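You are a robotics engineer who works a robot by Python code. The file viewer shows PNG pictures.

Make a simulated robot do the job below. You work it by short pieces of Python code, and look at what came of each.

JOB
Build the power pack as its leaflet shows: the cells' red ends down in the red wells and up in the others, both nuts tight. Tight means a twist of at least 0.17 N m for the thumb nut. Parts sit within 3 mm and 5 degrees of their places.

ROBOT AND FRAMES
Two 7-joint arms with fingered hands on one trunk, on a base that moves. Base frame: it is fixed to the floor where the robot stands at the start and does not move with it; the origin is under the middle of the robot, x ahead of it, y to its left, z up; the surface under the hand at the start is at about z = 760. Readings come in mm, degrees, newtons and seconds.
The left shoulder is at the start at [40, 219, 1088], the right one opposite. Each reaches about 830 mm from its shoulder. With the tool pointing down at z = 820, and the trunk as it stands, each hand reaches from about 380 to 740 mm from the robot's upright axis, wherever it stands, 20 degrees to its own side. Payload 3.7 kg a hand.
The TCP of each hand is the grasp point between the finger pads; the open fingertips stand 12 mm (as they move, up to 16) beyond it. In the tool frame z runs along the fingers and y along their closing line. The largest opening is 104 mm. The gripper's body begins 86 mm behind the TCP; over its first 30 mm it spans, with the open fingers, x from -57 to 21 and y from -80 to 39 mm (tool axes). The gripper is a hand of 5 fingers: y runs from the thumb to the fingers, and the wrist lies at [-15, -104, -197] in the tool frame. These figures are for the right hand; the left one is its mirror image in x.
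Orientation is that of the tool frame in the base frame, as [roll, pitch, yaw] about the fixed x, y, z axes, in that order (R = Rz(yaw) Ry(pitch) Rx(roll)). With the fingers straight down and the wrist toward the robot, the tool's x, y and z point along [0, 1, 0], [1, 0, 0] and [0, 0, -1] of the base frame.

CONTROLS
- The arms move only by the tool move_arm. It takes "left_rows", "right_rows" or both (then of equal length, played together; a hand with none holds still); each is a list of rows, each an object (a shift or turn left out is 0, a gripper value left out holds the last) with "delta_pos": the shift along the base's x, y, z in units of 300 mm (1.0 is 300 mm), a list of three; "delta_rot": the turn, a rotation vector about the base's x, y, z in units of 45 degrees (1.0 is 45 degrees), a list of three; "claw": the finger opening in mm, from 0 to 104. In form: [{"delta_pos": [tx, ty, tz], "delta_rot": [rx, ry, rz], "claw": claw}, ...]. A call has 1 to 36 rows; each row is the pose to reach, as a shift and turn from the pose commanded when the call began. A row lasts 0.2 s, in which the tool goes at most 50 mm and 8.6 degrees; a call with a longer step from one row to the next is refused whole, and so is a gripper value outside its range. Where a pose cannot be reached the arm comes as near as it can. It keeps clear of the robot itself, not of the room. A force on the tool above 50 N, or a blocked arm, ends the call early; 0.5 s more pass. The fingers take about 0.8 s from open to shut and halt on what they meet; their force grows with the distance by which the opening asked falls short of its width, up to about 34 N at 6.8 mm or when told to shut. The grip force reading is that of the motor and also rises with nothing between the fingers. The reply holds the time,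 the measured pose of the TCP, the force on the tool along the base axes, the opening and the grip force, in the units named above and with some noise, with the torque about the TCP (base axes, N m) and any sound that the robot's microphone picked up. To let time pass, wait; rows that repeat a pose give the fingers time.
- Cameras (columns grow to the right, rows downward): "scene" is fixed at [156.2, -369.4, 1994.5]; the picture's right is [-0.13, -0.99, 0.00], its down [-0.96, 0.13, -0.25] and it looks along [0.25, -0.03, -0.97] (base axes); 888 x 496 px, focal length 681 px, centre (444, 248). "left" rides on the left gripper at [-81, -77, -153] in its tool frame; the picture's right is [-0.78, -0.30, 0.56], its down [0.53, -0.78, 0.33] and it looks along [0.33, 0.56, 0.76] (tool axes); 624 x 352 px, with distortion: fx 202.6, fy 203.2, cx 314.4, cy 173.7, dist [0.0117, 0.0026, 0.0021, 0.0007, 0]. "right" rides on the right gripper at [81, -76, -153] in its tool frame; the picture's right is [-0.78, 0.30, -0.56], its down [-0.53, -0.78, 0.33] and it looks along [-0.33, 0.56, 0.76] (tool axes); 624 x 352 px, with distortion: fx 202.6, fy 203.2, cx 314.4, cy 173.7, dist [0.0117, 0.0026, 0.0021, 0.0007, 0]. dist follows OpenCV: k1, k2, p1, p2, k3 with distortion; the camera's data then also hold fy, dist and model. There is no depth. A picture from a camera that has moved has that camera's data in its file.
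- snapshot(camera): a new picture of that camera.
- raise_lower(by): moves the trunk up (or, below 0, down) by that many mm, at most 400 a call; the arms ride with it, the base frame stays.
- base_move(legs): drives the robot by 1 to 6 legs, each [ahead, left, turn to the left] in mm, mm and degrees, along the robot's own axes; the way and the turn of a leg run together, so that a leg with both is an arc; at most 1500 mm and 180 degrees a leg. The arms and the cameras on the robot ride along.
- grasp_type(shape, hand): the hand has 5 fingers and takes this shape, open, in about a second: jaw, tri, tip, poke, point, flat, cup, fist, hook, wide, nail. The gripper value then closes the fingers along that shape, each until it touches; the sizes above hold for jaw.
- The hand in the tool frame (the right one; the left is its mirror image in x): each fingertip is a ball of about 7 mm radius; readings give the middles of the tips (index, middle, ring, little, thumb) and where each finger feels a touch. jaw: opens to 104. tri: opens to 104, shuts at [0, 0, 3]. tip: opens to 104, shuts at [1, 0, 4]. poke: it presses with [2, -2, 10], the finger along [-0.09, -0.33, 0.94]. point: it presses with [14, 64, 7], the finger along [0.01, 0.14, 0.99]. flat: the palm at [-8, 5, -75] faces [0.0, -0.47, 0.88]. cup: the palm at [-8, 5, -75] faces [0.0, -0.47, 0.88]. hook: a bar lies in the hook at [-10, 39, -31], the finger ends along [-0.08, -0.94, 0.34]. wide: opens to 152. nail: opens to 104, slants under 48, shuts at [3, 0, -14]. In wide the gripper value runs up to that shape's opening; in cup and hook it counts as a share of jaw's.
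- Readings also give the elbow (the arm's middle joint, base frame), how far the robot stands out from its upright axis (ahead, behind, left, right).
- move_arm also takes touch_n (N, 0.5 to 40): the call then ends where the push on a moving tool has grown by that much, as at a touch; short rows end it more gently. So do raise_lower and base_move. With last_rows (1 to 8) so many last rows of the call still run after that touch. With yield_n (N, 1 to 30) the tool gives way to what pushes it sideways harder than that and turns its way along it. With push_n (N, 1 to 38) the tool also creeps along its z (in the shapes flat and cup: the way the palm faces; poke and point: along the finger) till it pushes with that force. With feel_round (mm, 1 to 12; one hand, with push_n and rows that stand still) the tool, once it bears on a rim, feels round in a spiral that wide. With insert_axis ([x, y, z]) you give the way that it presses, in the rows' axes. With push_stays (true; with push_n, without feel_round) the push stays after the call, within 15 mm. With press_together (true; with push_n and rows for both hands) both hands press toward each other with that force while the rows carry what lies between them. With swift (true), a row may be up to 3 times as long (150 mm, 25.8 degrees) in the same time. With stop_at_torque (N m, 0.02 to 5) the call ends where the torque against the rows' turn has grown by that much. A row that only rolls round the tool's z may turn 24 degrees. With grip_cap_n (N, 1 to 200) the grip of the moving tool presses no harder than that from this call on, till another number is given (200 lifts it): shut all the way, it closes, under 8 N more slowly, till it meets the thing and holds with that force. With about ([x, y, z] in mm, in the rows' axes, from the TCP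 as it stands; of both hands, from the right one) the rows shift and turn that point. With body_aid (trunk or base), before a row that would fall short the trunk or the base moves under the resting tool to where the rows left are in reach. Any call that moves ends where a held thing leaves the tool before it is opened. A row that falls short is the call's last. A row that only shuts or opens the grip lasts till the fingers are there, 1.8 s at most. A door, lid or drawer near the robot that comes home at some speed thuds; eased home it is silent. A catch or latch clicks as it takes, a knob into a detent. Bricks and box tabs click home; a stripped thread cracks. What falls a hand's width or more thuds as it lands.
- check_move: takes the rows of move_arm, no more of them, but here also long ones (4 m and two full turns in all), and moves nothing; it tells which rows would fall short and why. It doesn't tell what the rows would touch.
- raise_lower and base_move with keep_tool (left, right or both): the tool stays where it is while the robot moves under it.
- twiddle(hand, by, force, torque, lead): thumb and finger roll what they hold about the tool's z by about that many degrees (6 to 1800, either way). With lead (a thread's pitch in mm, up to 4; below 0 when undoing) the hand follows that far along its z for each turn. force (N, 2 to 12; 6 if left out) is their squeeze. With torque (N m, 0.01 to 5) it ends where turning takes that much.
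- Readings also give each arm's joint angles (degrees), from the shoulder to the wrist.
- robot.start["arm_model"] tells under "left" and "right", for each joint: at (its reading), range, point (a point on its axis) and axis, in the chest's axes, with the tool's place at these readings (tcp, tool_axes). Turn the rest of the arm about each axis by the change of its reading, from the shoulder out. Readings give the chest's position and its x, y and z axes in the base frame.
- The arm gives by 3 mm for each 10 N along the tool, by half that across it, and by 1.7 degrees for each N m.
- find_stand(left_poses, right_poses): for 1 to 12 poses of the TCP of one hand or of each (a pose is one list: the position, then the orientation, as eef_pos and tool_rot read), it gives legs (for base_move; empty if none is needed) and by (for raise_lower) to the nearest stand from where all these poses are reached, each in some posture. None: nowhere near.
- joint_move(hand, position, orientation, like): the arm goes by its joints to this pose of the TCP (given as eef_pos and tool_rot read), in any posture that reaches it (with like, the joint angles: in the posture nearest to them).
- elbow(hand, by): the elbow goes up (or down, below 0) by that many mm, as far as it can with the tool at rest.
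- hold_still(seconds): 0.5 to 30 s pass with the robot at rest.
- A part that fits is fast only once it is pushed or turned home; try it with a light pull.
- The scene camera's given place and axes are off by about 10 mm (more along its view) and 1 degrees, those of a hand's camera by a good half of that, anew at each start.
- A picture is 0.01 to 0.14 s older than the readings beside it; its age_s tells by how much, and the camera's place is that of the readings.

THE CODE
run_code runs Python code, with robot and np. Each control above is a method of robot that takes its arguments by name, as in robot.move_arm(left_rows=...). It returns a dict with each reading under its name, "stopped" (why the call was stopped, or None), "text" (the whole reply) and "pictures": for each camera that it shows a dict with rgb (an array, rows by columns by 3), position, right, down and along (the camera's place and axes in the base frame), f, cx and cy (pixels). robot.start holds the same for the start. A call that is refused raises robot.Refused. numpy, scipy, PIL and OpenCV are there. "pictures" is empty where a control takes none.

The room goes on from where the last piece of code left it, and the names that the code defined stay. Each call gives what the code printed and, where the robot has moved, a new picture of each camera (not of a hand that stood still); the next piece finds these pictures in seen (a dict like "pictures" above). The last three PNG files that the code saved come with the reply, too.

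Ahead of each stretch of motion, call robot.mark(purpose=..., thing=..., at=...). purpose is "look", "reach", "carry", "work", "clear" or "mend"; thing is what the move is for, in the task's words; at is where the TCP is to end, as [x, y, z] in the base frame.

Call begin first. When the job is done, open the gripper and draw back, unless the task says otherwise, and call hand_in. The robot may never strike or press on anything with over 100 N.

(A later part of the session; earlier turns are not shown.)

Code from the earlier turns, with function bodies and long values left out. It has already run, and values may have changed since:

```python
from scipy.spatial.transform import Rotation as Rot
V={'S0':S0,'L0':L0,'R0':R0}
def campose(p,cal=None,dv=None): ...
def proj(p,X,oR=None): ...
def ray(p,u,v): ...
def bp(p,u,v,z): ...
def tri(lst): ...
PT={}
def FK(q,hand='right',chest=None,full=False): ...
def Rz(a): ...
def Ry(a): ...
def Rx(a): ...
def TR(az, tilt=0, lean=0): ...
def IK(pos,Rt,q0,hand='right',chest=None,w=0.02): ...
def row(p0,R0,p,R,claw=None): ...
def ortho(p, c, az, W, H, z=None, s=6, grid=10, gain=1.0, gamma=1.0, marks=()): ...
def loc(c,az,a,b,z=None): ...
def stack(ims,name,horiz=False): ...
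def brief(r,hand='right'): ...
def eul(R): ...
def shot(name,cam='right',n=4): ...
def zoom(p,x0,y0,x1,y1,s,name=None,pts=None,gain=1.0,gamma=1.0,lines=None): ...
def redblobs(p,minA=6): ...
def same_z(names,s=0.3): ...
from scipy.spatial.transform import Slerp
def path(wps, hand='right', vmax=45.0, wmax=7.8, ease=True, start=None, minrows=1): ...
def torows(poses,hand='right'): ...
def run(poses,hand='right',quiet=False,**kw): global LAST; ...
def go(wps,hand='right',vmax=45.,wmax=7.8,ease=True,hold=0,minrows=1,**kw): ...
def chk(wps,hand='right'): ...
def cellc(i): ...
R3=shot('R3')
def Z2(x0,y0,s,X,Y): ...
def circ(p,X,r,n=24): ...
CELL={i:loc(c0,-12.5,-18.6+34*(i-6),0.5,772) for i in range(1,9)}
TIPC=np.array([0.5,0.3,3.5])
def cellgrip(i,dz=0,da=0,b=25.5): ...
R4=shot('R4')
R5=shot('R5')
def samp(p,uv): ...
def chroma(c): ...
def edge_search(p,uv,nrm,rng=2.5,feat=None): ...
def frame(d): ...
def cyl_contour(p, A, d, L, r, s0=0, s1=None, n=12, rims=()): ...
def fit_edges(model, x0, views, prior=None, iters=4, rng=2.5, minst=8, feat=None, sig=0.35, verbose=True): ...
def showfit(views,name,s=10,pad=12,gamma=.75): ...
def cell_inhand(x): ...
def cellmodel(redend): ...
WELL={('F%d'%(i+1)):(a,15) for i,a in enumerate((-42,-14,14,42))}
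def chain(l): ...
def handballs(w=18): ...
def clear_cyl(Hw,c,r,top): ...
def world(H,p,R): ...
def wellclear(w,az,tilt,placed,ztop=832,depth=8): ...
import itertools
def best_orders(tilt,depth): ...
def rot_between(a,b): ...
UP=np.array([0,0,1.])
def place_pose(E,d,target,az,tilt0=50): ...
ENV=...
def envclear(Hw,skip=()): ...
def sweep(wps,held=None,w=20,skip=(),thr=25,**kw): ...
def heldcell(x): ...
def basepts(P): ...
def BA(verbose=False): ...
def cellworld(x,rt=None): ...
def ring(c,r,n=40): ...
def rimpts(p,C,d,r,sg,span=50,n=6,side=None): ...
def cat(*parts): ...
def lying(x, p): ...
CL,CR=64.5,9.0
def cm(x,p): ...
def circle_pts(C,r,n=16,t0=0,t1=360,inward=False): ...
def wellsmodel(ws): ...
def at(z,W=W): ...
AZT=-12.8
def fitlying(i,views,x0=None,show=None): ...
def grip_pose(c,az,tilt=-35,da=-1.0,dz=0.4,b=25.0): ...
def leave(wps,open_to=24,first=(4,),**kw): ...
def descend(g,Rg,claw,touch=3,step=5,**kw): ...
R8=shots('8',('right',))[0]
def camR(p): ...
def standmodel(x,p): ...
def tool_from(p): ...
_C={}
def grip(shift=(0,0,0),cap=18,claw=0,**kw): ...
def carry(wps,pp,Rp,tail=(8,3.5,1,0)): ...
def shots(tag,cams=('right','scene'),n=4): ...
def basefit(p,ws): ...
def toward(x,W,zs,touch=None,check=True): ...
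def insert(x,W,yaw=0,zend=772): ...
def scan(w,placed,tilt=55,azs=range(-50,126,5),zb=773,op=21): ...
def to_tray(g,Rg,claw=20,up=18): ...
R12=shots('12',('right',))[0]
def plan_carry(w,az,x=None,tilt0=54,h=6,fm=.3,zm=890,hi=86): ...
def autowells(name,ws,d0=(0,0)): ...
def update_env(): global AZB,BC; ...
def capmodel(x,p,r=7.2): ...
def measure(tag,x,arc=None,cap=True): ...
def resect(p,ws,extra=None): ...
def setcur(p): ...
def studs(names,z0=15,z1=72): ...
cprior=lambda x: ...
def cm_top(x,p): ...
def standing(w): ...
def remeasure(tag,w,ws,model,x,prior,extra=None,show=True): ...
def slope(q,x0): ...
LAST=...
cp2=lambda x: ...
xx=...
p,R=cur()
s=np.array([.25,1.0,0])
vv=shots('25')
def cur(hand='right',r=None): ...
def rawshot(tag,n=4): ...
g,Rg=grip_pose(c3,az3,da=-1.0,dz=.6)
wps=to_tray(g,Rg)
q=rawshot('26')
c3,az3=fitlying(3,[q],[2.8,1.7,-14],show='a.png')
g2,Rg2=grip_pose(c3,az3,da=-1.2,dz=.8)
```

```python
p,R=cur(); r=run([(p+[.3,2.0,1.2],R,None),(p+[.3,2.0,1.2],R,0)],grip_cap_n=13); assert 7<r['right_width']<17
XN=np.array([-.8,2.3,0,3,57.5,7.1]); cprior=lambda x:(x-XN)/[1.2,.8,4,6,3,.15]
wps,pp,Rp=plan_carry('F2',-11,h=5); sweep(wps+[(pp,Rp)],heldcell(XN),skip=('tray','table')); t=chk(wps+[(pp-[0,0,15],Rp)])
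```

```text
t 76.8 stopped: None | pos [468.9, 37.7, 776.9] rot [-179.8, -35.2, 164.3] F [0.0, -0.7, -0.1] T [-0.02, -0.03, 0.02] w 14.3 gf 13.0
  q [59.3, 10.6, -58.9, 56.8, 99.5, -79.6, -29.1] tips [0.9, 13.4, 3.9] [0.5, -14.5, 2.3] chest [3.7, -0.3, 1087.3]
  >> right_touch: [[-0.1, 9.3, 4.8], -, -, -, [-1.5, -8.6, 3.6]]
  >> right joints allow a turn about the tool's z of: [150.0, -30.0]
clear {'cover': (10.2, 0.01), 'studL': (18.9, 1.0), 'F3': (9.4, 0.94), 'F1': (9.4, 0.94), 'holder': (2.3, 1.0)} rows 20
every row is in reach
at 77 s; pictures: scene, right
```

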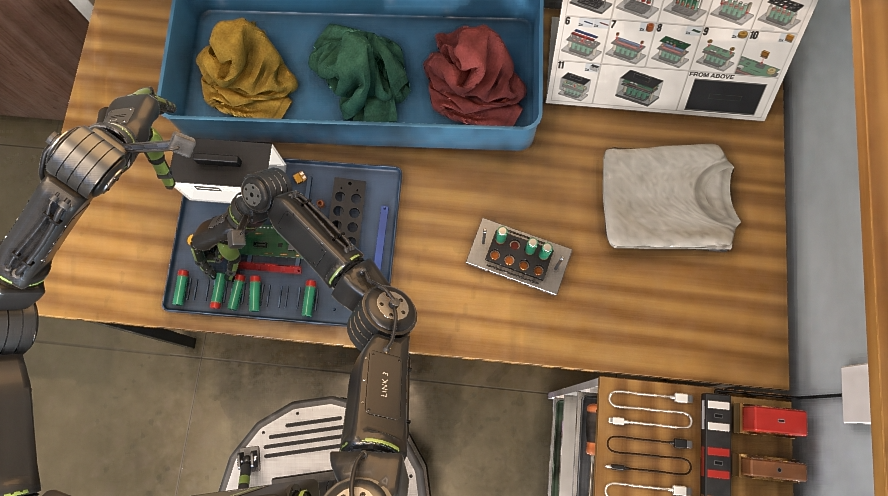

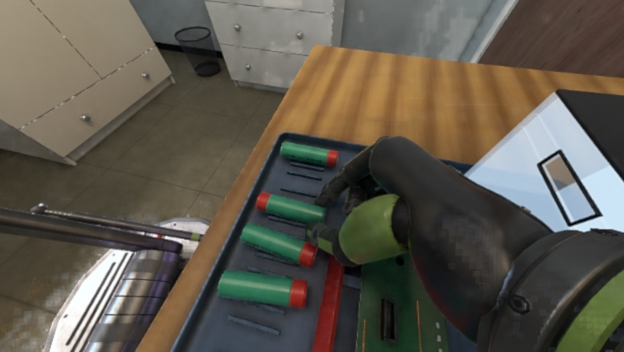

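```python
def plan_carry(w,az,x=None,tilt0=53,h=68,fm=.3,zm=890):
    x=XN if x is None else x
    E,d=cell_inhand(x); pp,Rp=place_pose(E,d,PT['w'+w]+[0,0,h],az,tilt0); p,R=cur(); sl=Slerp([0,1],Rot.from_matrix([R,Rp]))
    mid=np.r_[p[:2]+(pp-p)[:2]*fm,zm]; u=(p-pp)[:2]/np.linalg.norm((p-pp)[:2])
    wps=[(p+[0,0,35],R),(mid,sl(fm+.05).as_matrix()),(np.r_[pp[:2]+u*75,948],sl(.9).as_matrix()),(pp+[0,0,22],Rp),(pp,Rp)]
    return wps,pp,Rp
def carry(wps):
    p,R=cur(); return run([(p+[0,0,4],R,None)]+path(wps,start=(p+[0,0,4],R)))
def findcell(q):
    best=None
    for sy in (-6,0,6):
        for sn in (0,8,18):
            try: x=fit_edges(cm,XN+[0,0,sy,sn-3,0,0],[q],lambda x:cprior(x)*[1,1,1,.4,1,1],iters=4,rng=4,verbose=False)
            except Exception as e: continue
            uv=proj(q,q['_X']); e=np.abs(((uv-q['_m'][0])*q['_m'][1]).sum(1)); sc=np.sum((e<.5)&q['_m'][2])
            if best is None or sc>best[0]: best=(sc,x)
    x=fit_edges(cm,best[1],[q],lambda x:cprior(x)*[1,1,1,.4,1,1],iters=3,rng=1.5); return x
wps,pp,Rp=plan_carry('F2',-11); sweep(wps,heldcell(XN),skip=('tray','table'))
robot.mark(purpose="carry",thing="cell 3 to a red well",at=(pp-[0,0,77]).tolist())
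r=carry(wps); q=rawshot('27'); x=findcell(q); showfit([q],'a.png',s=12); print(cellworld(x)[0]-PT['wF2'],cellworld(x)[1])
```

```text
clear {'cover': (10.2, 0.01), 'studL': (22.9, 0.89), 'F3': (17.9, 1.0), 'F1': (17.9, 1.0)} rows 18
t 81.7 stopped: None | pos [451.9, -498.8, 910.0] rot [179.5, 52.4, 78.9] F [0.4, 1.2, -0.2] T [0.0, 0.01, -0.01] w 12.1 gf 13.5
  q [72.1, 73.4, -78.6, 116.7, 22.5, -97.3, 32.5] tips [0.9, 13.4, 3.9] [1.2, -14.2, 2.7] chest [0.6, -2.5, 1090.3]
  >> right_touch: [[0.0, 9.1, 4.7], -, -, -, [0.2, -8.6, 3.5]]
  >> right joints allow a turn about the tool's z of: [30.0, -170.0]
fit [ 0.22  2.44  1.25  2.58 57.7   7.1 ] +- [0.38 0.73 0.47 0.71 0.2  0.15] n [40] rms 0.26
[ 1.86  0.67 67.33] [-0.03  0.01  1.  ]
at 82 s; pictures: scene, right, a.png
```

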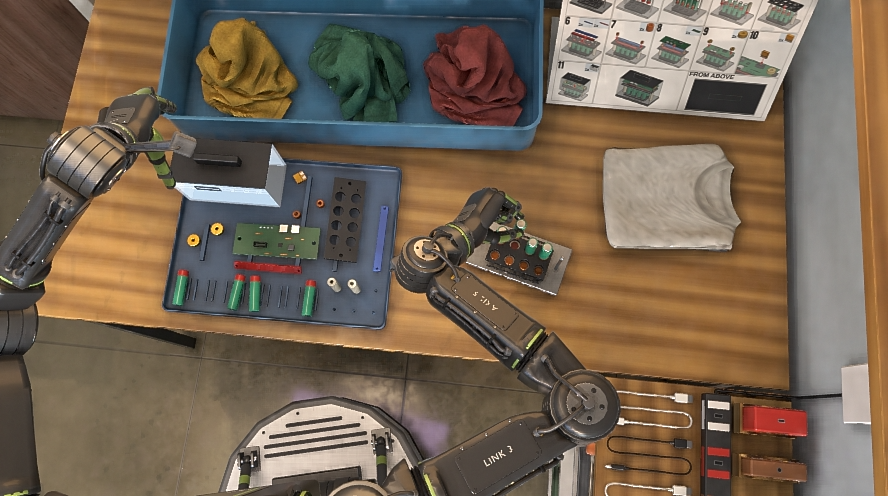

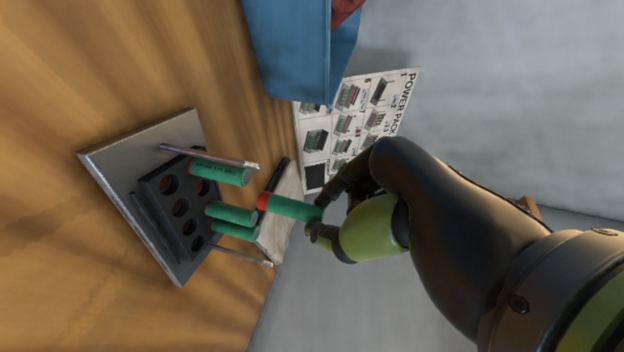

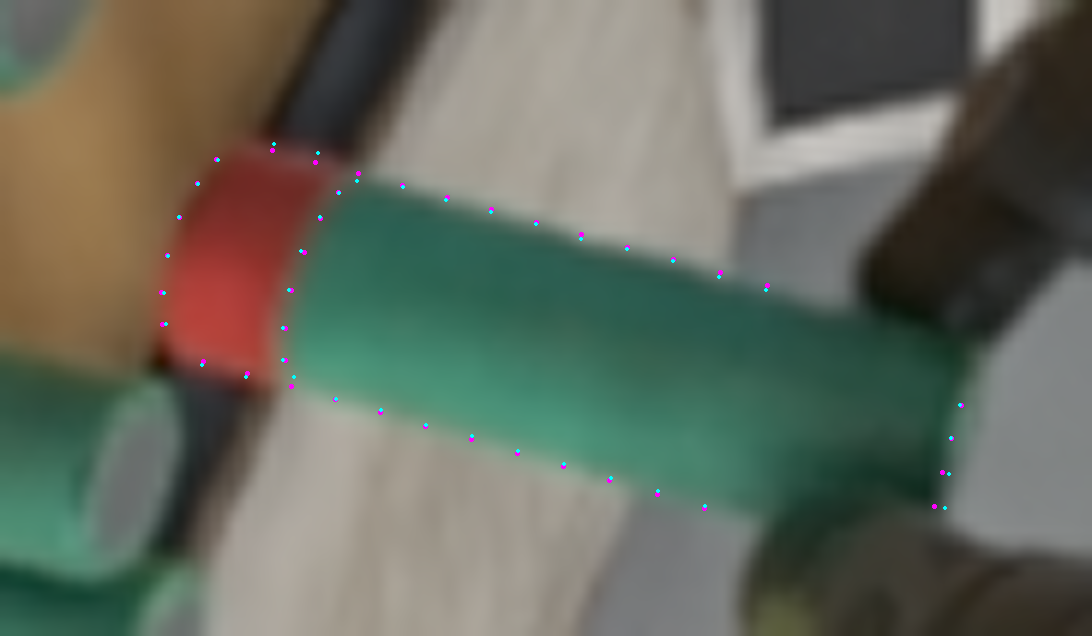

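```python
def lower_to(x,w,zend=784.0):
    E,d=cell_inhand(x); p,R=cur(); Rn=rot_between(R@d,UP)@R; sl=Slerp([0,1],Rot.from_matrix([R,Rn])); B=p+R@E; W=PT['w'+w]
    H=B[2]-zend; hs=[H-5,H-14,H*.55,H*.3,9,4,1.5,.3,0]; ps=[]
    for i,h in enumerate(hs):
        f=min(1,(i+1)/2); Ri=sl(f).as_matrix(); ps.append((np.r_[B[:2]+(W-B)[:2]*f,zend+h]-Ri@E,Ri,None))
    print({n:round(float(v),1) for n,v in envclear(world(handballs(21),np.r_[W[:2],773]-Rn@E,Rn),('table','tray')).items() if v<15})
    return run(ps)
def near(tag,w,ws,x,extra=None,cap=False,model=None,sd=(.4,.4,2,1.2,.25,.15)):
    vv=shots(tag,('right','scene') if cap else ('right',)); q=vv[0]; resect(q,ws,extra); setcur(q)
    if cap: vv[1]['rt']=q['rt']; vv[1]['cap']=True
    m=x.copy(); x=fit_edges(model or cm,x,vv,lambda x:(x-m)/np.array(sd),iters=5,rng=2.5); showfit(vv,'a.png',s=12)
    B,d=cellworld(x); print('   TCP',q['rt'][0],'offset',B-PT['w'+w],d)
    u,v=proj(q,PT['w'+w])[0].astype(int); zoom(q,u-20,v-22,u+34,v+22,14,'b.png',gamma=.5,lines=[ring(PT['w'+w],9.4)])
    return x,q,B-PT['w'+w]
resect(q,['N1','N2','N3','N4','F2'],studs(['studL'],3,25)); setcur(q); S=shots('27',('scene',))[0]; S['cap']=True
x=fit_edges(cm,x,[q,S],cprior,iters=4,rng=1.7); showfit([q,S],'c.png',s=12)
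r=lower_to(x,'F2')
x,q,off=near('28','F2',['N1','N2','N3','N4'],x,cap=True)
```

```text
fit [-0.65  0.73  1.24] +- [0.06 0.23 0.2 ] n [116] rms 0.28
fit [ 0.24  2.47  1.3   2.45 57.68  7.09] +- [0.16 0.21 0.3  0.45 0.15 0.11] n [40, 16] rms 0.24
{'studL': 12.5, 'F3': 13.6, 'F1': 8.5}
t 83.6 stopped: None | pos [451.7, -498.6, 845.3] rot [-178.2, 52.3, 80.6] F [0.2, 0.5, -0.4] T [0.01, -0.01, 0.0] w 12.1 gf 12.9
  q [65.1, 71.0, -81.5, 112.7, 17.8, -93.2, 38.3] tips [0.9, 13.4, 3.9] [1.2, -14.2, 2.7] chest [0.7, -2.5, 1090.3]
  >> right_touch: [[0.0, 8.7, 4.2], -, -, -, [0.4, -9.2, 3.7]]
  >> right joints allow a turn about the tool's z of: [40.0, -190.0]
fit [ 0.29  0.33 -0.07] +- [0.08 0.43 0.22] n [70] rms 0.27
fit [ 0.13  2.75  0.87  2.03 57.68  7.09] +- [0.15 0.19 0.27 0.42 0.12 0.11] n [39, 16] rms 0.27
   TCP [ 452.36 -497.83  844.65] offset [0.56 1.81 2.01] [ 0.   -0.01  1.  ]
at 84 s; pictures: scene, right, c.png, a.png, b.png
```

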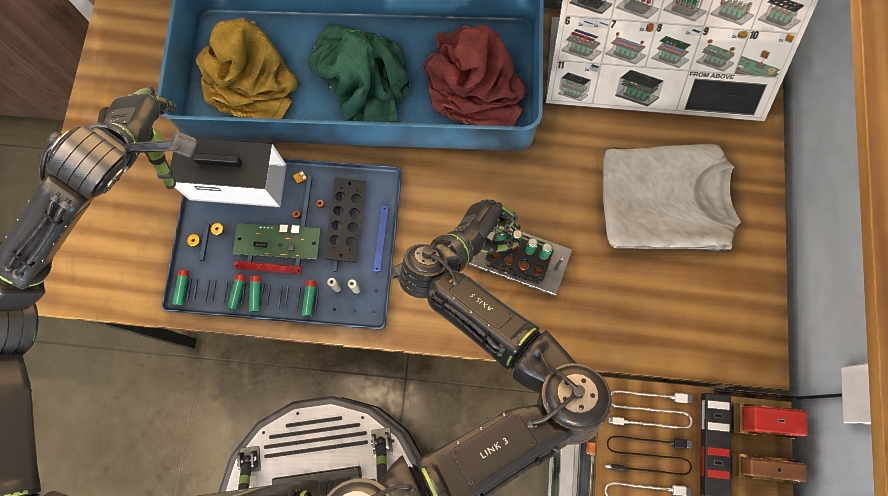

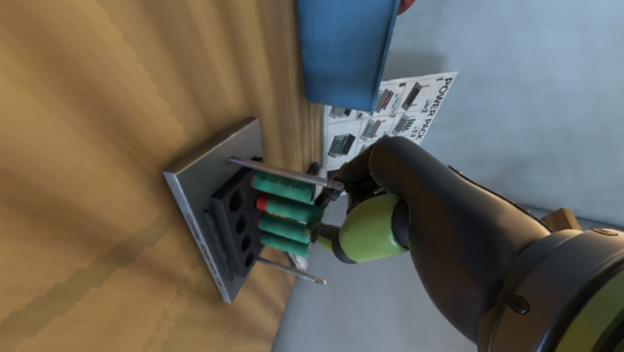

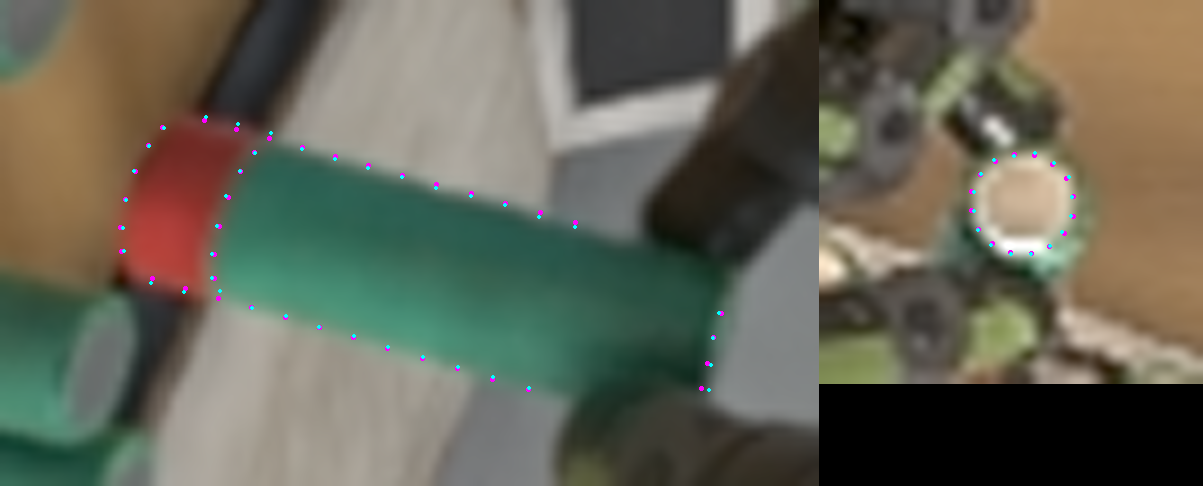

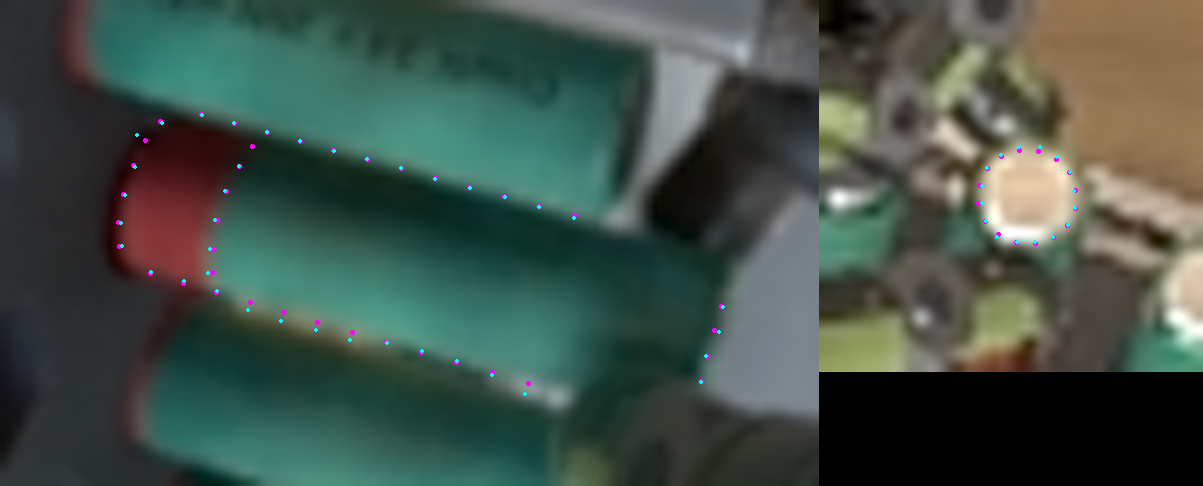

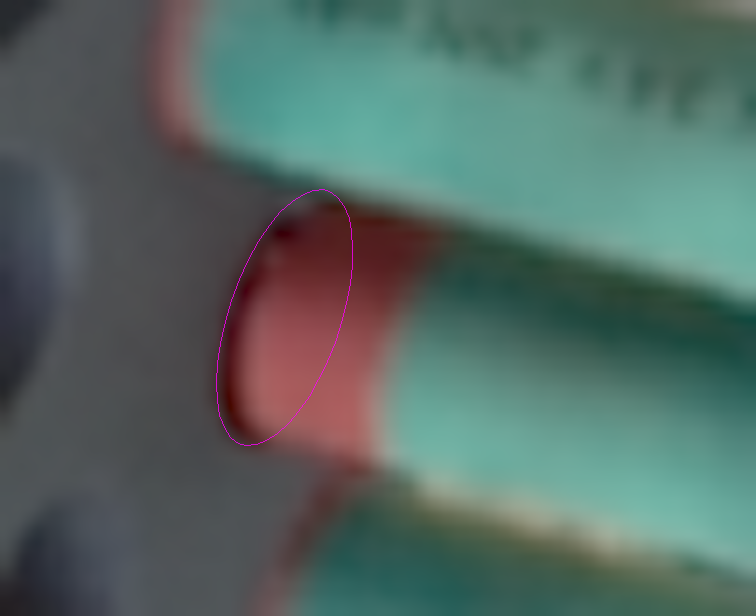

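```python
def sink(off,yaw=0,x=None,stop=0.):
    p,R=cur(); s=np.r_[-off[:2],0]; h0=off[2]; E=cell_inhand(x)[0]; B=p+R@E
    zs=[min(.3,h0*.2),max(h0-.9,.4),h0+.2]+[h0+k for k in (1.3,2.6,4.2,6,7.5,8.8,9.8,10.8) if k<=10.9-stop]; ps=[]
    for z in zs:
        Ri=Rz(yaw*np.clip((z-h0-2)/5.5,0,1))@R; ps.append((B+s-[0,0,z]-Ri@E,Ri,None))
    r=run(ps,touch_n=2); print('end over the rim:',cellworld(x)[0][2]-782.3); return r
robot.mark(purpose="carry",thing="cell 3 into the red well",at=(cur()[0]-off-[0,0,9.5]).tolist())
r=sink(off*[1,.95,1],x=x)
```

```text
t 86.6 stopped: stopped in row 11 (right hand): the force on the tool changed by as much as was asked; the commanded pose now lies on the row's line, as far along as the tool got | pos [451.6, -499.8, 834.4] rot [-178.2, 52.3, 80.6] F [0.3, 0.9, 1.4] T [-0.01, -0.04, 0.01] w 11.6 gf 13.0
  q [63.7, 70.7, -81.9, 111.8, 16.8, -92.1, 39.4] tips [1.6, 12.8, 3.9] [1.3, -13.6, 3.1] chest [0.6, -2.3, 1090.3]
  >> right_touch: [[0.3, 8.7, 4.6], -, -, -, [0.5, -8.1, 3.8]]
  >> right joints allow a turn about the tool's z of: [40.0, -200.0]
  >> stopped in row 11 (right hand): the force on the tool changed by as much as was asked; the commanded pose now lies on the row's line, as far along as the tool got
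end over the rim: -8.301598002729065
at 87 s; pictures: scene, right
```

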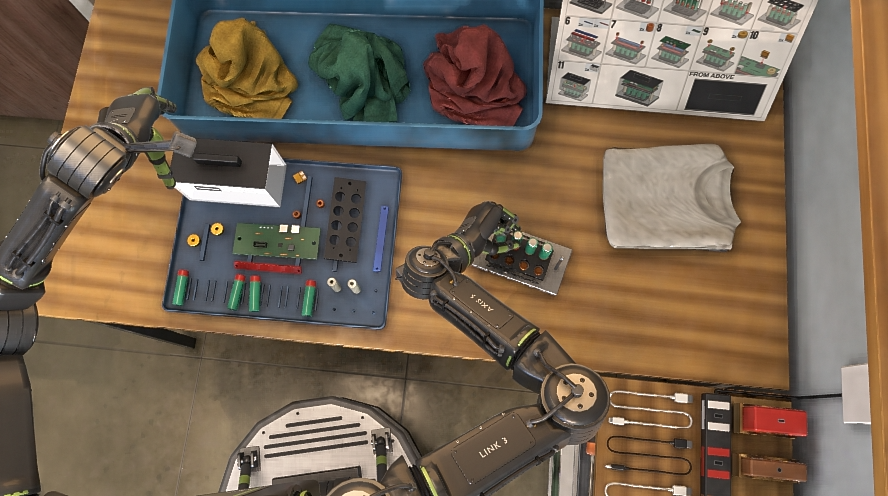

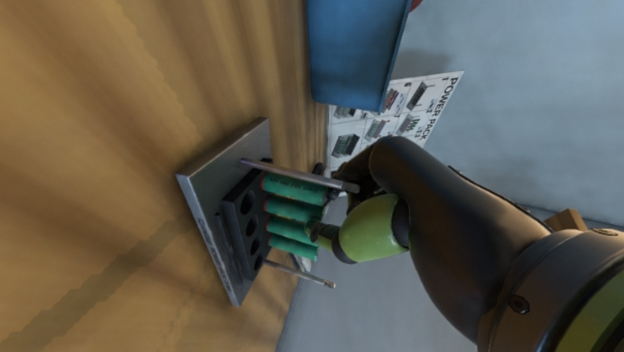

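```python
ENV['F2']=('c',PT['wF2'],9,837.5)
def best_near(tilt,zb,op=20,show=4):
    H=handballs(op); azs=list(range(-30,121,5)); st={};cl={}
    x=XN.copy(); x[3]=55-tilt; E,d=cell_inhand(x)
    for w in ['N1','N2','N3','N4']:
        for az in azs:
            p,R=place_pose(E,d,np.r_[PT['w'+w][:2],zb],az,tilt); Hw=world(H,p,R)
            st[w,az]=min(clear_cyl(Hw,PT[s],3,863) for s in ('studL','studR'))
            for k in WELL:
                if k!=w: cl[w,az,k]=clear_cyl(Hw,PT['w'+k],9,837.5)
    res=[]
    for o in itertools.permutations(['N1','N2','N3','N4']):
        l=[max((round(float(min([st[w,az]-1]+[cl[w,az,j] for j in ['F1','F2','F3','F4']+list(o[:k])])),1),az) for az in azs) for k,w in enumerate(o)]
        res.append((min(a for a,b in l),sum(min(a,5) for a,b in l),o,l))
    for x_ in sorted(res,reverse=True)[:show]: print(tilt,zb,x_[2],x_[3])
best_near(53,773); best_near(53,777); best_near(45,777); best_near(53,779)
```

```text
53 773 ('N1', 'N2', 'N3', 'N4') [(12.7, 75), (5.2, 105), (4.4, 105), (0.9, 90)]
53 773 ('N4', 'N3', 'N2', 'N1') [(12.8, 45), (3.6, 20), (2.1, 25), (-0.9, 35)]
53 773 ('N2', 'N3', 'N4', 'N1') [(17.2, 60), (4.4, 105), (0.9, 90), (-0.9, 35)]
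53 773 ('N2', 'N3', 'N1', 'N4') [(17.2, 60), (4.4, 105), (-0.9, 35), (0.9, 90)]
53 777 ('N1', 'N2', 'N3', 'N4') [(12.7, 75), (5.4, 105), (4.4, 105), (0.9, 90)]
53 777 ('N4', 'N1', 'N2', 'N3') [(12.8, 45), (12.7, 75), (5.4, 105), (0.1, 10)]
53 777 ('N1', 'N4', 'N2', 'N3') [(12.7, 75), (12.8, 45), (5.4, 105), (0.1, 10)]
53 777 ('N1', 'N2', 'N4', 'N3') [(12.7, 75), (5.4, 105), (9.8, 55), (0.1, 10)]
45 777 ('N4', 'N1', 'N2', 'N3') [(12.7, 45), (12.6, 75), (5.3, 105), (0.7, 10)]
45 777 ('N1', 'N4', 'N2', 'N3') [(12.6, 75), (12.7, 45), (5.3, 105), (0.7, 10)]
45 777 ('N1', 'N2', 'N4', 'N3') [(12.6, 75), (5.3, 105), (10.0, 50), (0.7, 10)]
45 777 ('N1', 'N2', 'N3', 'N4') [(12.6, 75), (5.3, 105), (4.3, 100), (0.7, 10)]
53 779 ('N4', 'N1', 'N2', 'N3') [(12.8, 45), (12.7, 75), (5.7, 105), (1.0, 10)]
53 779 ('N1', 'N4', 'N2', 'N3') [(12.7, 75), (12.8, 45), (5.7, 105), (1.0, 10)]
53 779 ('N1', 'N2', 'N4', 'N3') [(12.7, 75), (5.7, 105), (10.1, 50), (1.0, 10)]
53 779 ('N1', 'N2', 'N3', 'N4') [(12.7, 75), (5.7, 105), (4.4, 105), (1.0, 10)]
at 87 s; pictures: none, as the robot has not moved
```

```python
S=shot('S29','scene',8)
stack([ortho(S,loc(CELL[4],AZT,-35,0),AZT,220,100,z=772.5,s=7,gamma=.7),ortho(V['R26'],loc(CELL[4],AZT,-35,0),AZT,220,100,z=772.5,s=7,gamma=.7)],'a.png')
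zoom(V['R12'],250,135,350,215,14,'b.png',gamma=.6)
```

```text
at 87 s; pictures: a.png, b.png
```

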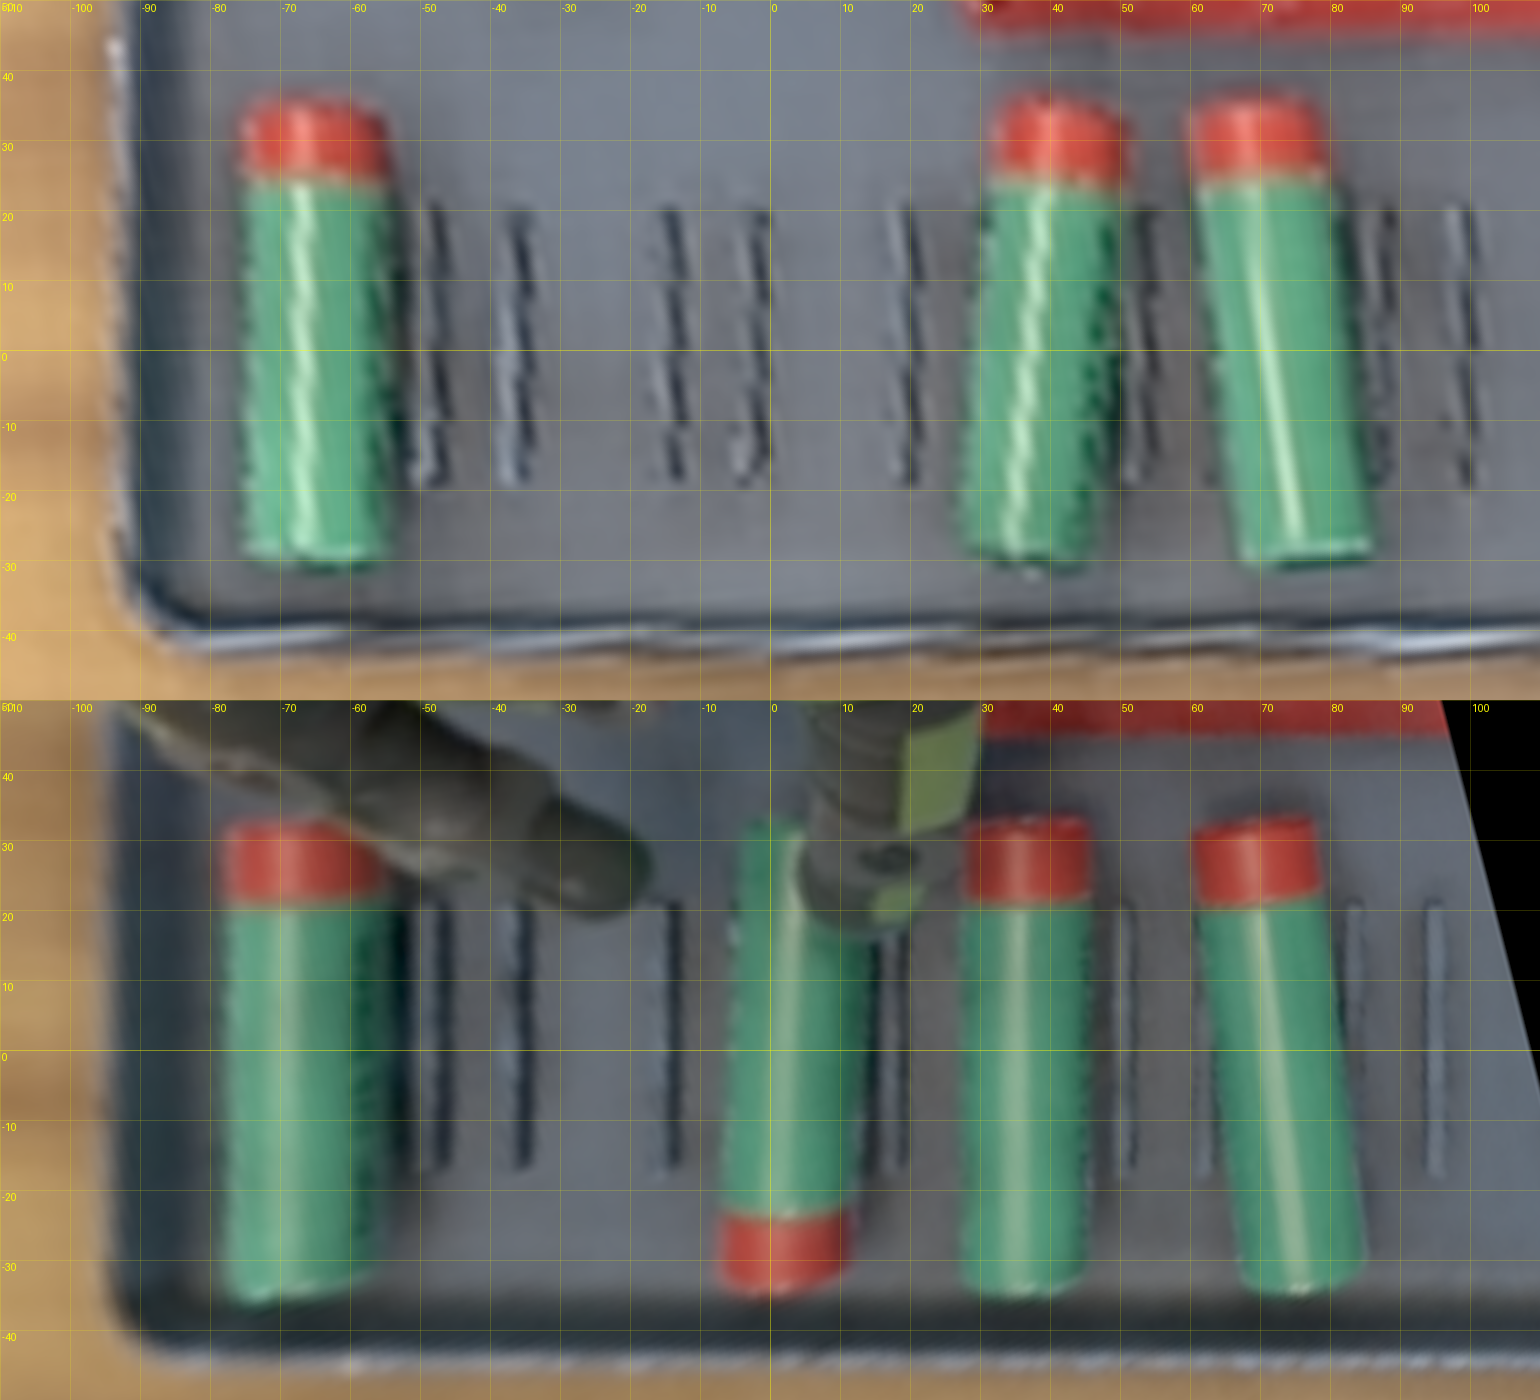

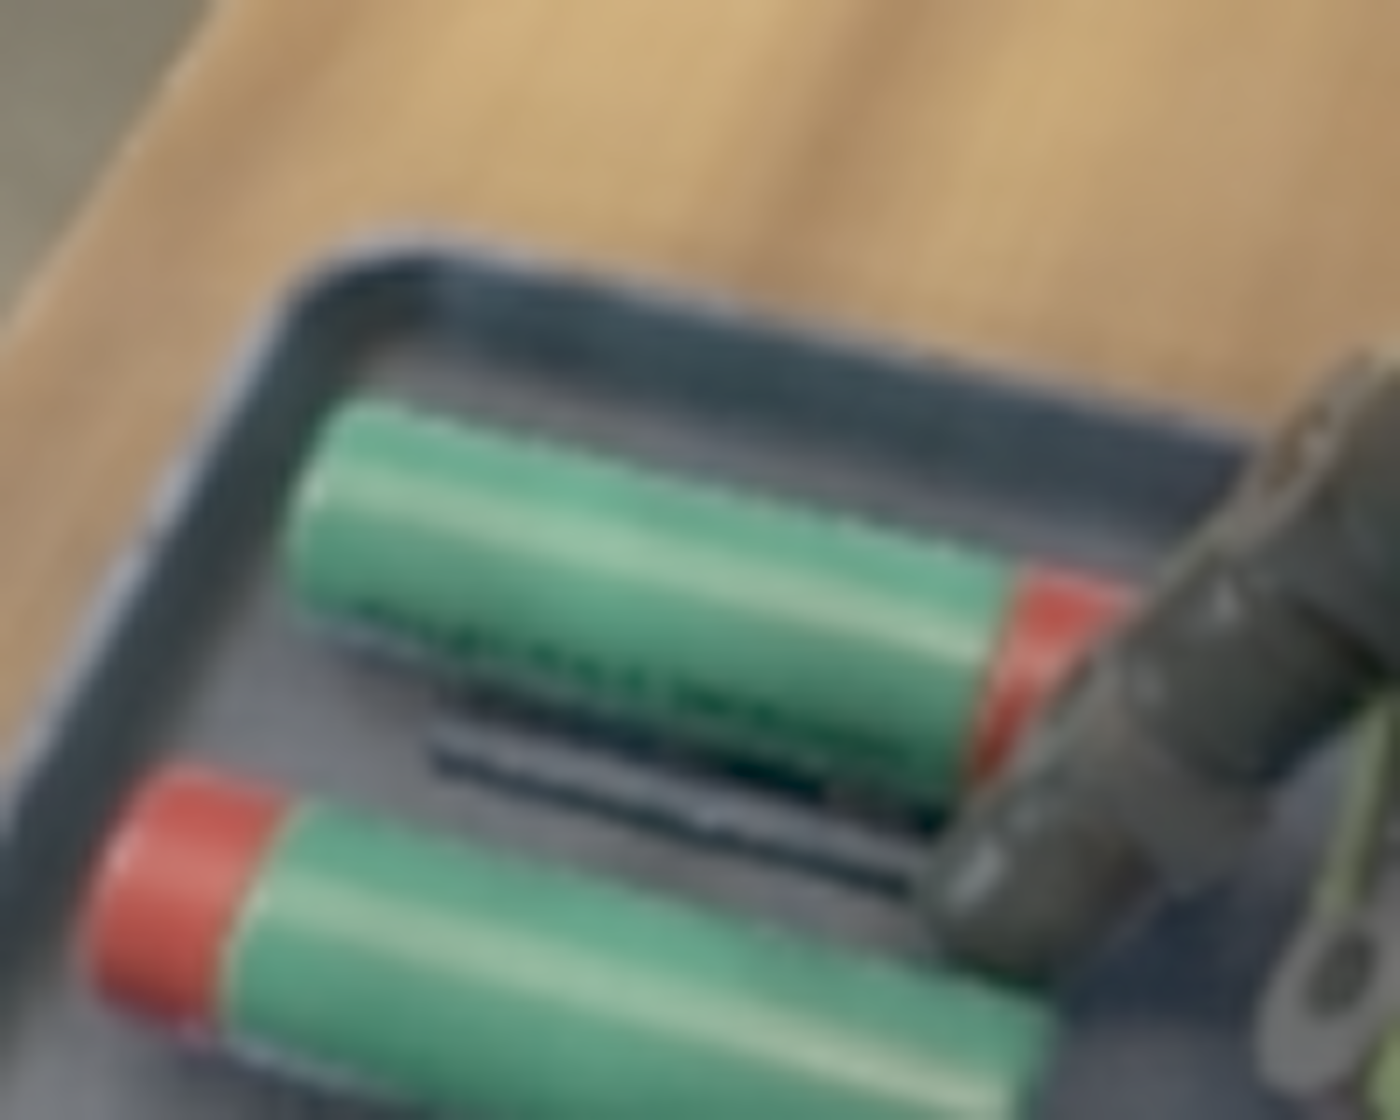

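```python
def grip_pose(c,az,tilt=-35,da=-1.0,b=25.0,lean=0,z=777.3):
    ax=loc([0,0,0],az,0,1); R=Rot.from_rotvec(ax*np.radians(lean)).as_matrix()@TR(az+90,tilt)   # lean>0: thumb side down
    g=loc(c,az,da,b); g[2]=z-2.6; return g-R@(TIPC*[1,0,1]),R
c1,az1=fitlying(1,[V['R12'],V['R26']],[1.5,1,AZT])
g,Rg=grip_pose(c1,az1,tilt=-30,da=0.3,lean=8,z=778.5); print(Rg[:,1],{n:round(float(v),1) for n,v in envclear(world(handballs(20),g,Rg),('table','tray')).items() if v<25})
wps=to_tray(g,Rg); sweep(wps,w=23,skip=('tray','table')); t=chk(wps+[(g,Rg)])
```

```text
fit [  1.23   1.1  -12.69] +- [0.08 0.1  0.28] n [41, 44] rms 0.34
[0.22 0.97 0.14] {'cover': 11.5}
clear {'studL': (16.3, 0.01), 'F3': (13.5, 0.01), 'F1': (10.6, 0.01), 'F2': (2.6, 0.01), 'cover': (23.0, 1.0)} rows 19
every row is in reach
at 87 s; pictures: scene
```

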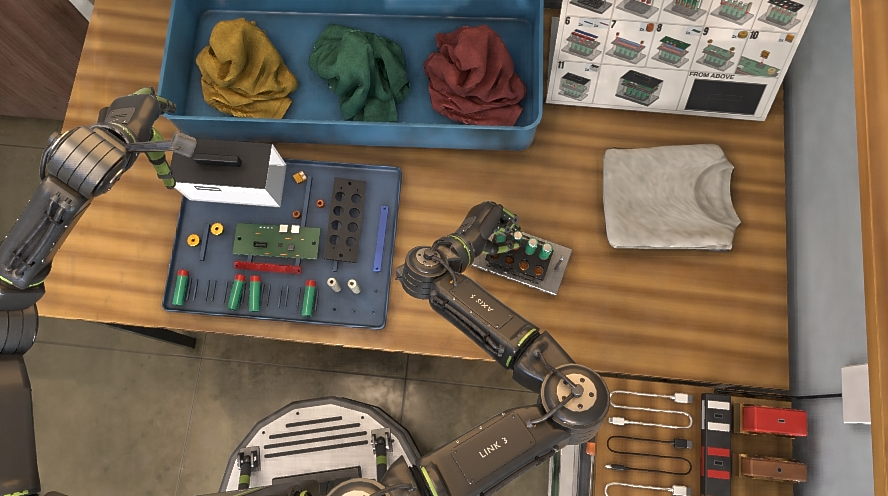

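```python
def to_tray(g,Rg,claw=20,up=25):
    p,R=cur(); sl=Slerp([0,1],Rot.from_matrix([R,Rg])); f=np.clip((-170-p[1])/(g[1]-p[1]),.3,.8)
    return [(p+[0,0,24],R,23),(np.r_[p[:2]+(g-p)[:2]*.08,900],sl(.08).as_matrix(),23),(np.r_[p[:2]+(g-p)[:2]*f,872],sl(min(.9,f+.1)).as_matrix(),claw),(g+[0,0,up+14],Rg,claw),(g+[0,0,up],Rg,claw)]
def leave(wps,open_to=23,first=(4,),tail=(4,6.5,7.5),**kw):
    p,R=cur(); e=wps[-1]; ps=[(p,R,open_to)]+[(p+[0,0,h],R,open_to) for h in first]+path(wps,start=(p+[0,0,first[-1]],R))+[(e[0]-[0,0,h],e[1],e[2]) for h in tail]
    return run(ps,**kw)
robot.mark(purpose="reach",thing="cell 1",at=g.tolist())
r=leave(to_tray(g,Rg))
q=rawshot('30'); c1,az1=fitlying(1,[q],[1.2,1.1,-12.7],show='a.png'); g2,Rg2=grip_pose(c1,az1,tilt=-30,da=0.3,lean=8,z=778.5); print(g2-g,cur()[0]-g2)
assert np.linalg.norm(g2-g)<4
r=descend(g2,Rg2,20); print(cur()[0]-g2)
q=rawshot('31'); zoom(q,230,160,380,290,9,'b.png',gamma=.7)
```

```text
t 92.9 stopped: None | pos [483.7, 106.5, 794.9] rot [170.8, -29.6, 171.8] F [-0.4, -0.9, 0.0] T [0.01, 0.0, 0.0] w 19.9 gf 0.1
  q [62.2, 2.5, -60.6, 49.9, 101.7, -72.8, -37.1] tips [-0.1, 17.2, 4.2] [0.1, -18.2, 2.6] chest [3.6, -0.9, 1090.5]
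  >> right joints allow a turn about the tool's z of: [130.0, -20.0]
fit [  1.56   1.   -12.7 ] +- [0.09 0.11 0.29] n [43] rms 0.31
[-0.17 -0.3   0.  ] [-0.29 -0.65 16.41]
t 94.1 stopped: None | pos [484.3, 105.9, 779.3] rot [170.8, -29.6, 171.8] F [0.0, -0.3, 0.9] T [-0.01, 0.02, 0.0] w 20.0 gf 0.1
  q [61.2, 1.7, -60.5, 47.5, 101.4, -72.5, -39.4] tips [-0.1, 17.2, 4.2] [0.1, -18.2, 2.6] chest [3.4, -1.0, 1090.5]
  >> right_touch: [-, -, -, -, [-5.1, -18.8, 10.9]]
  >> right joints allow a turn about the tool's z of: [130.0, -10.0]
[ 0.33 -1.28 -0.02]
at 94 s; pictures: scene, right, a.png, b.png
```

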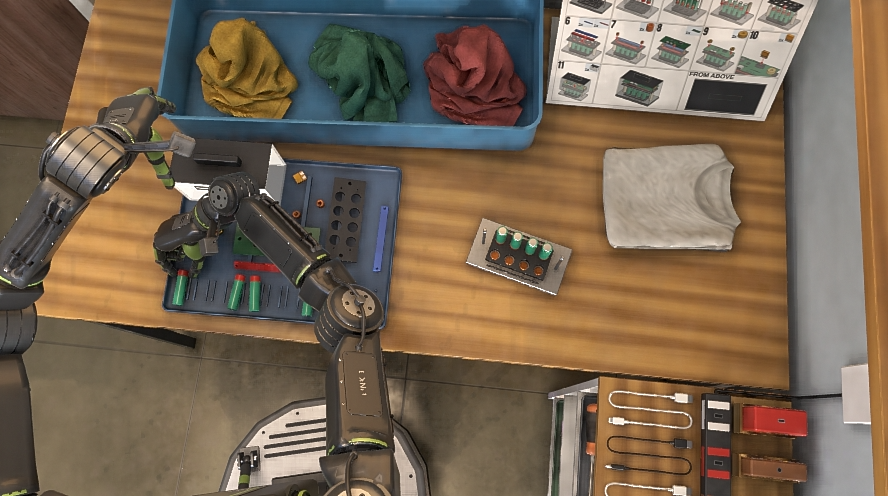

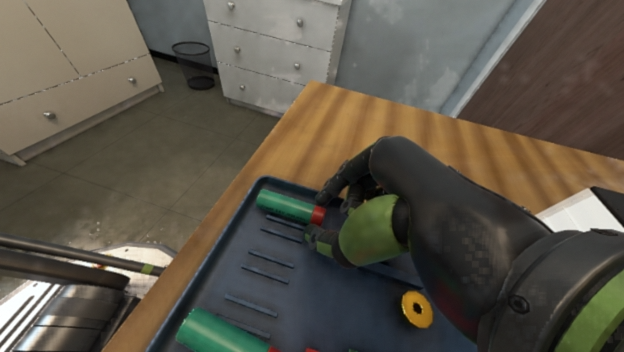

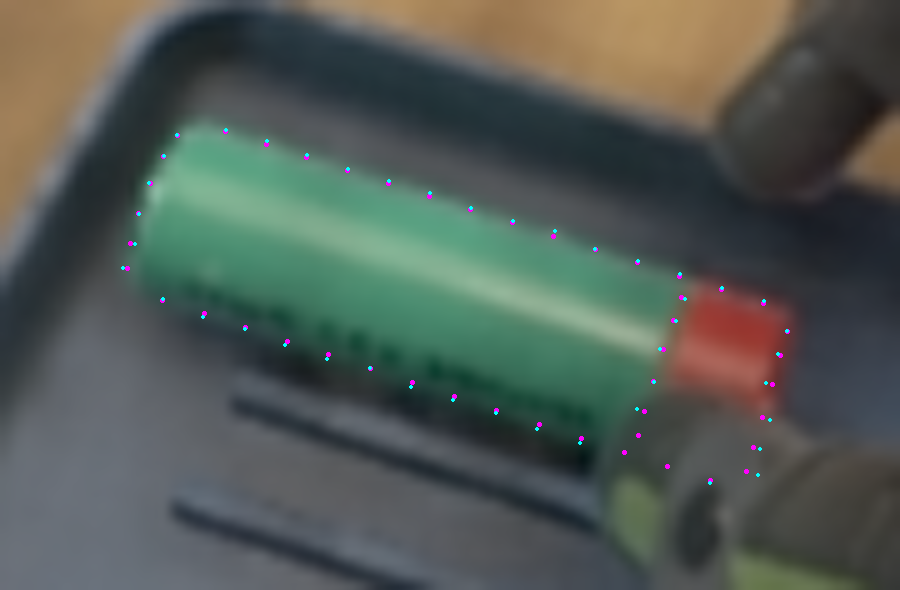

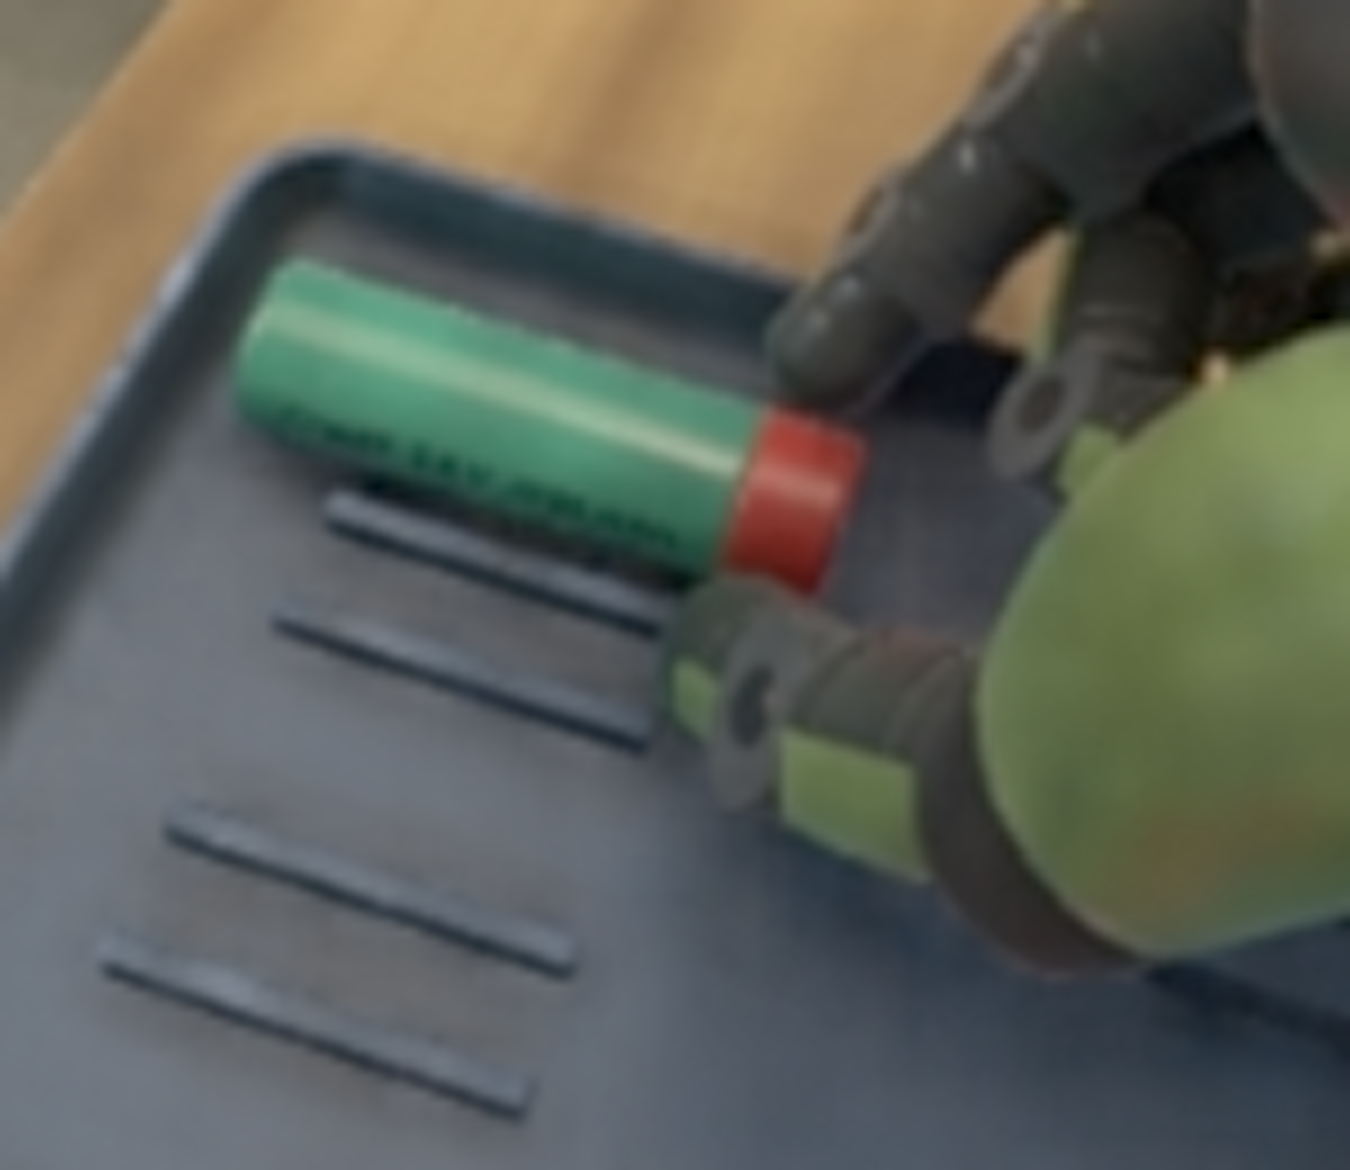

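```python
p,R=cur(); r=run([(p+[0,.6,1.1],R,None),(p+[0,.6,1.1],R,0)],grip_cap_n=13); assert 7<r['right_width']<17.5
REDFREE=False
XN=np.array([-.3,2.5,0,-2,57.5,7.1])
wps,pp,Rp=plan_carry('N1',72,tilt0=57); sweep(wps,heldcell(XN),skip=('tray','table')); t=chk(wps+[(pp-[0,0,77],Rp)]); assert t.startswith('every')
robot.mark(purpose="carry",thing="cell 1 to a plain well",at=(pp-[0,0,77]).tolist())
r=carry(wps); q=rawshot('32'); x=findcell(q); showfit([q],'a.png',s=12); print(cellworld(x)[0]-PT['wN1'],cellworld(x)[1])
S=shots('32',('scene',))[0]; E,d=cell_inhand(x); top=cur()[0]+cur()[1]@(E+CL*d); u,v=proj(S,top)[0].astype(int); zoom(S,u-25,v-20,u+25,v+20,18,'b.png',gamma=.7,lines=[ring(top,9)])
```

```text
t 95.3 stopped: None | pos [482.3, 108.9, 781.1] rot [170.8, -29.6, 171.9] F [0.3, 0.0, -0.7] T [0.0, 0.0, 0.02] w 11.7 gf 13.0
  q [61.2, 1.7, -60.6, 47.9, 101.3, -72.4, -39.1] tips [1.5, 11.6, 3.7] [-0.4, -14.1, 3.1] chest [3.6, -0.9, 1090.5]
  >> right_touch: [[-0.5, 6.0, 5.1], -, -, -, [-1.2, -8.5, 3.8]]
  >> right joints allow a turn about the tool's z of: [130.0, -10.0]
clear {'cover': (19.4, 0.01), 'studL': (19.3, 1.0), 'F1': (19.5, 1.0)} rows 16
every row is in reach
t 99.8 stopped: None | pos [432.7, -462.9, 907.2] rot [-179.8, 56.6, 161.8] F [-0.5, 0.1, -0.8] T [0.01, -0.03, 0.01] w 10.9 gf 13.0
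  q [75.1, 107.0, -90.7, 114.2, 139.8, -18.5, -126.2] tips [1.5, 11.6, 3.7] [-0.6, -13.2, 3.0] chest [1.1, -2.5, 1090.9]
  >> right_touch: [[-0.4, 7.3, 4.3], -, -, -, [-0.5, -8.8, 4.2]]
  >> right joints allow a turn about the tool's z of: [60.0, -160.0]
fit [-0.37  3.5  -2.08 -2.02 55.85  7.1 ] +- [0.37 0.74 0.47 0.82 0.2  0.15] n [39] rms 0.29
[ 0.68 -2.45 66.61] [0.02 0.03 1.  ]
at 100 s; pictures: scene, right, a.png, b.png
```

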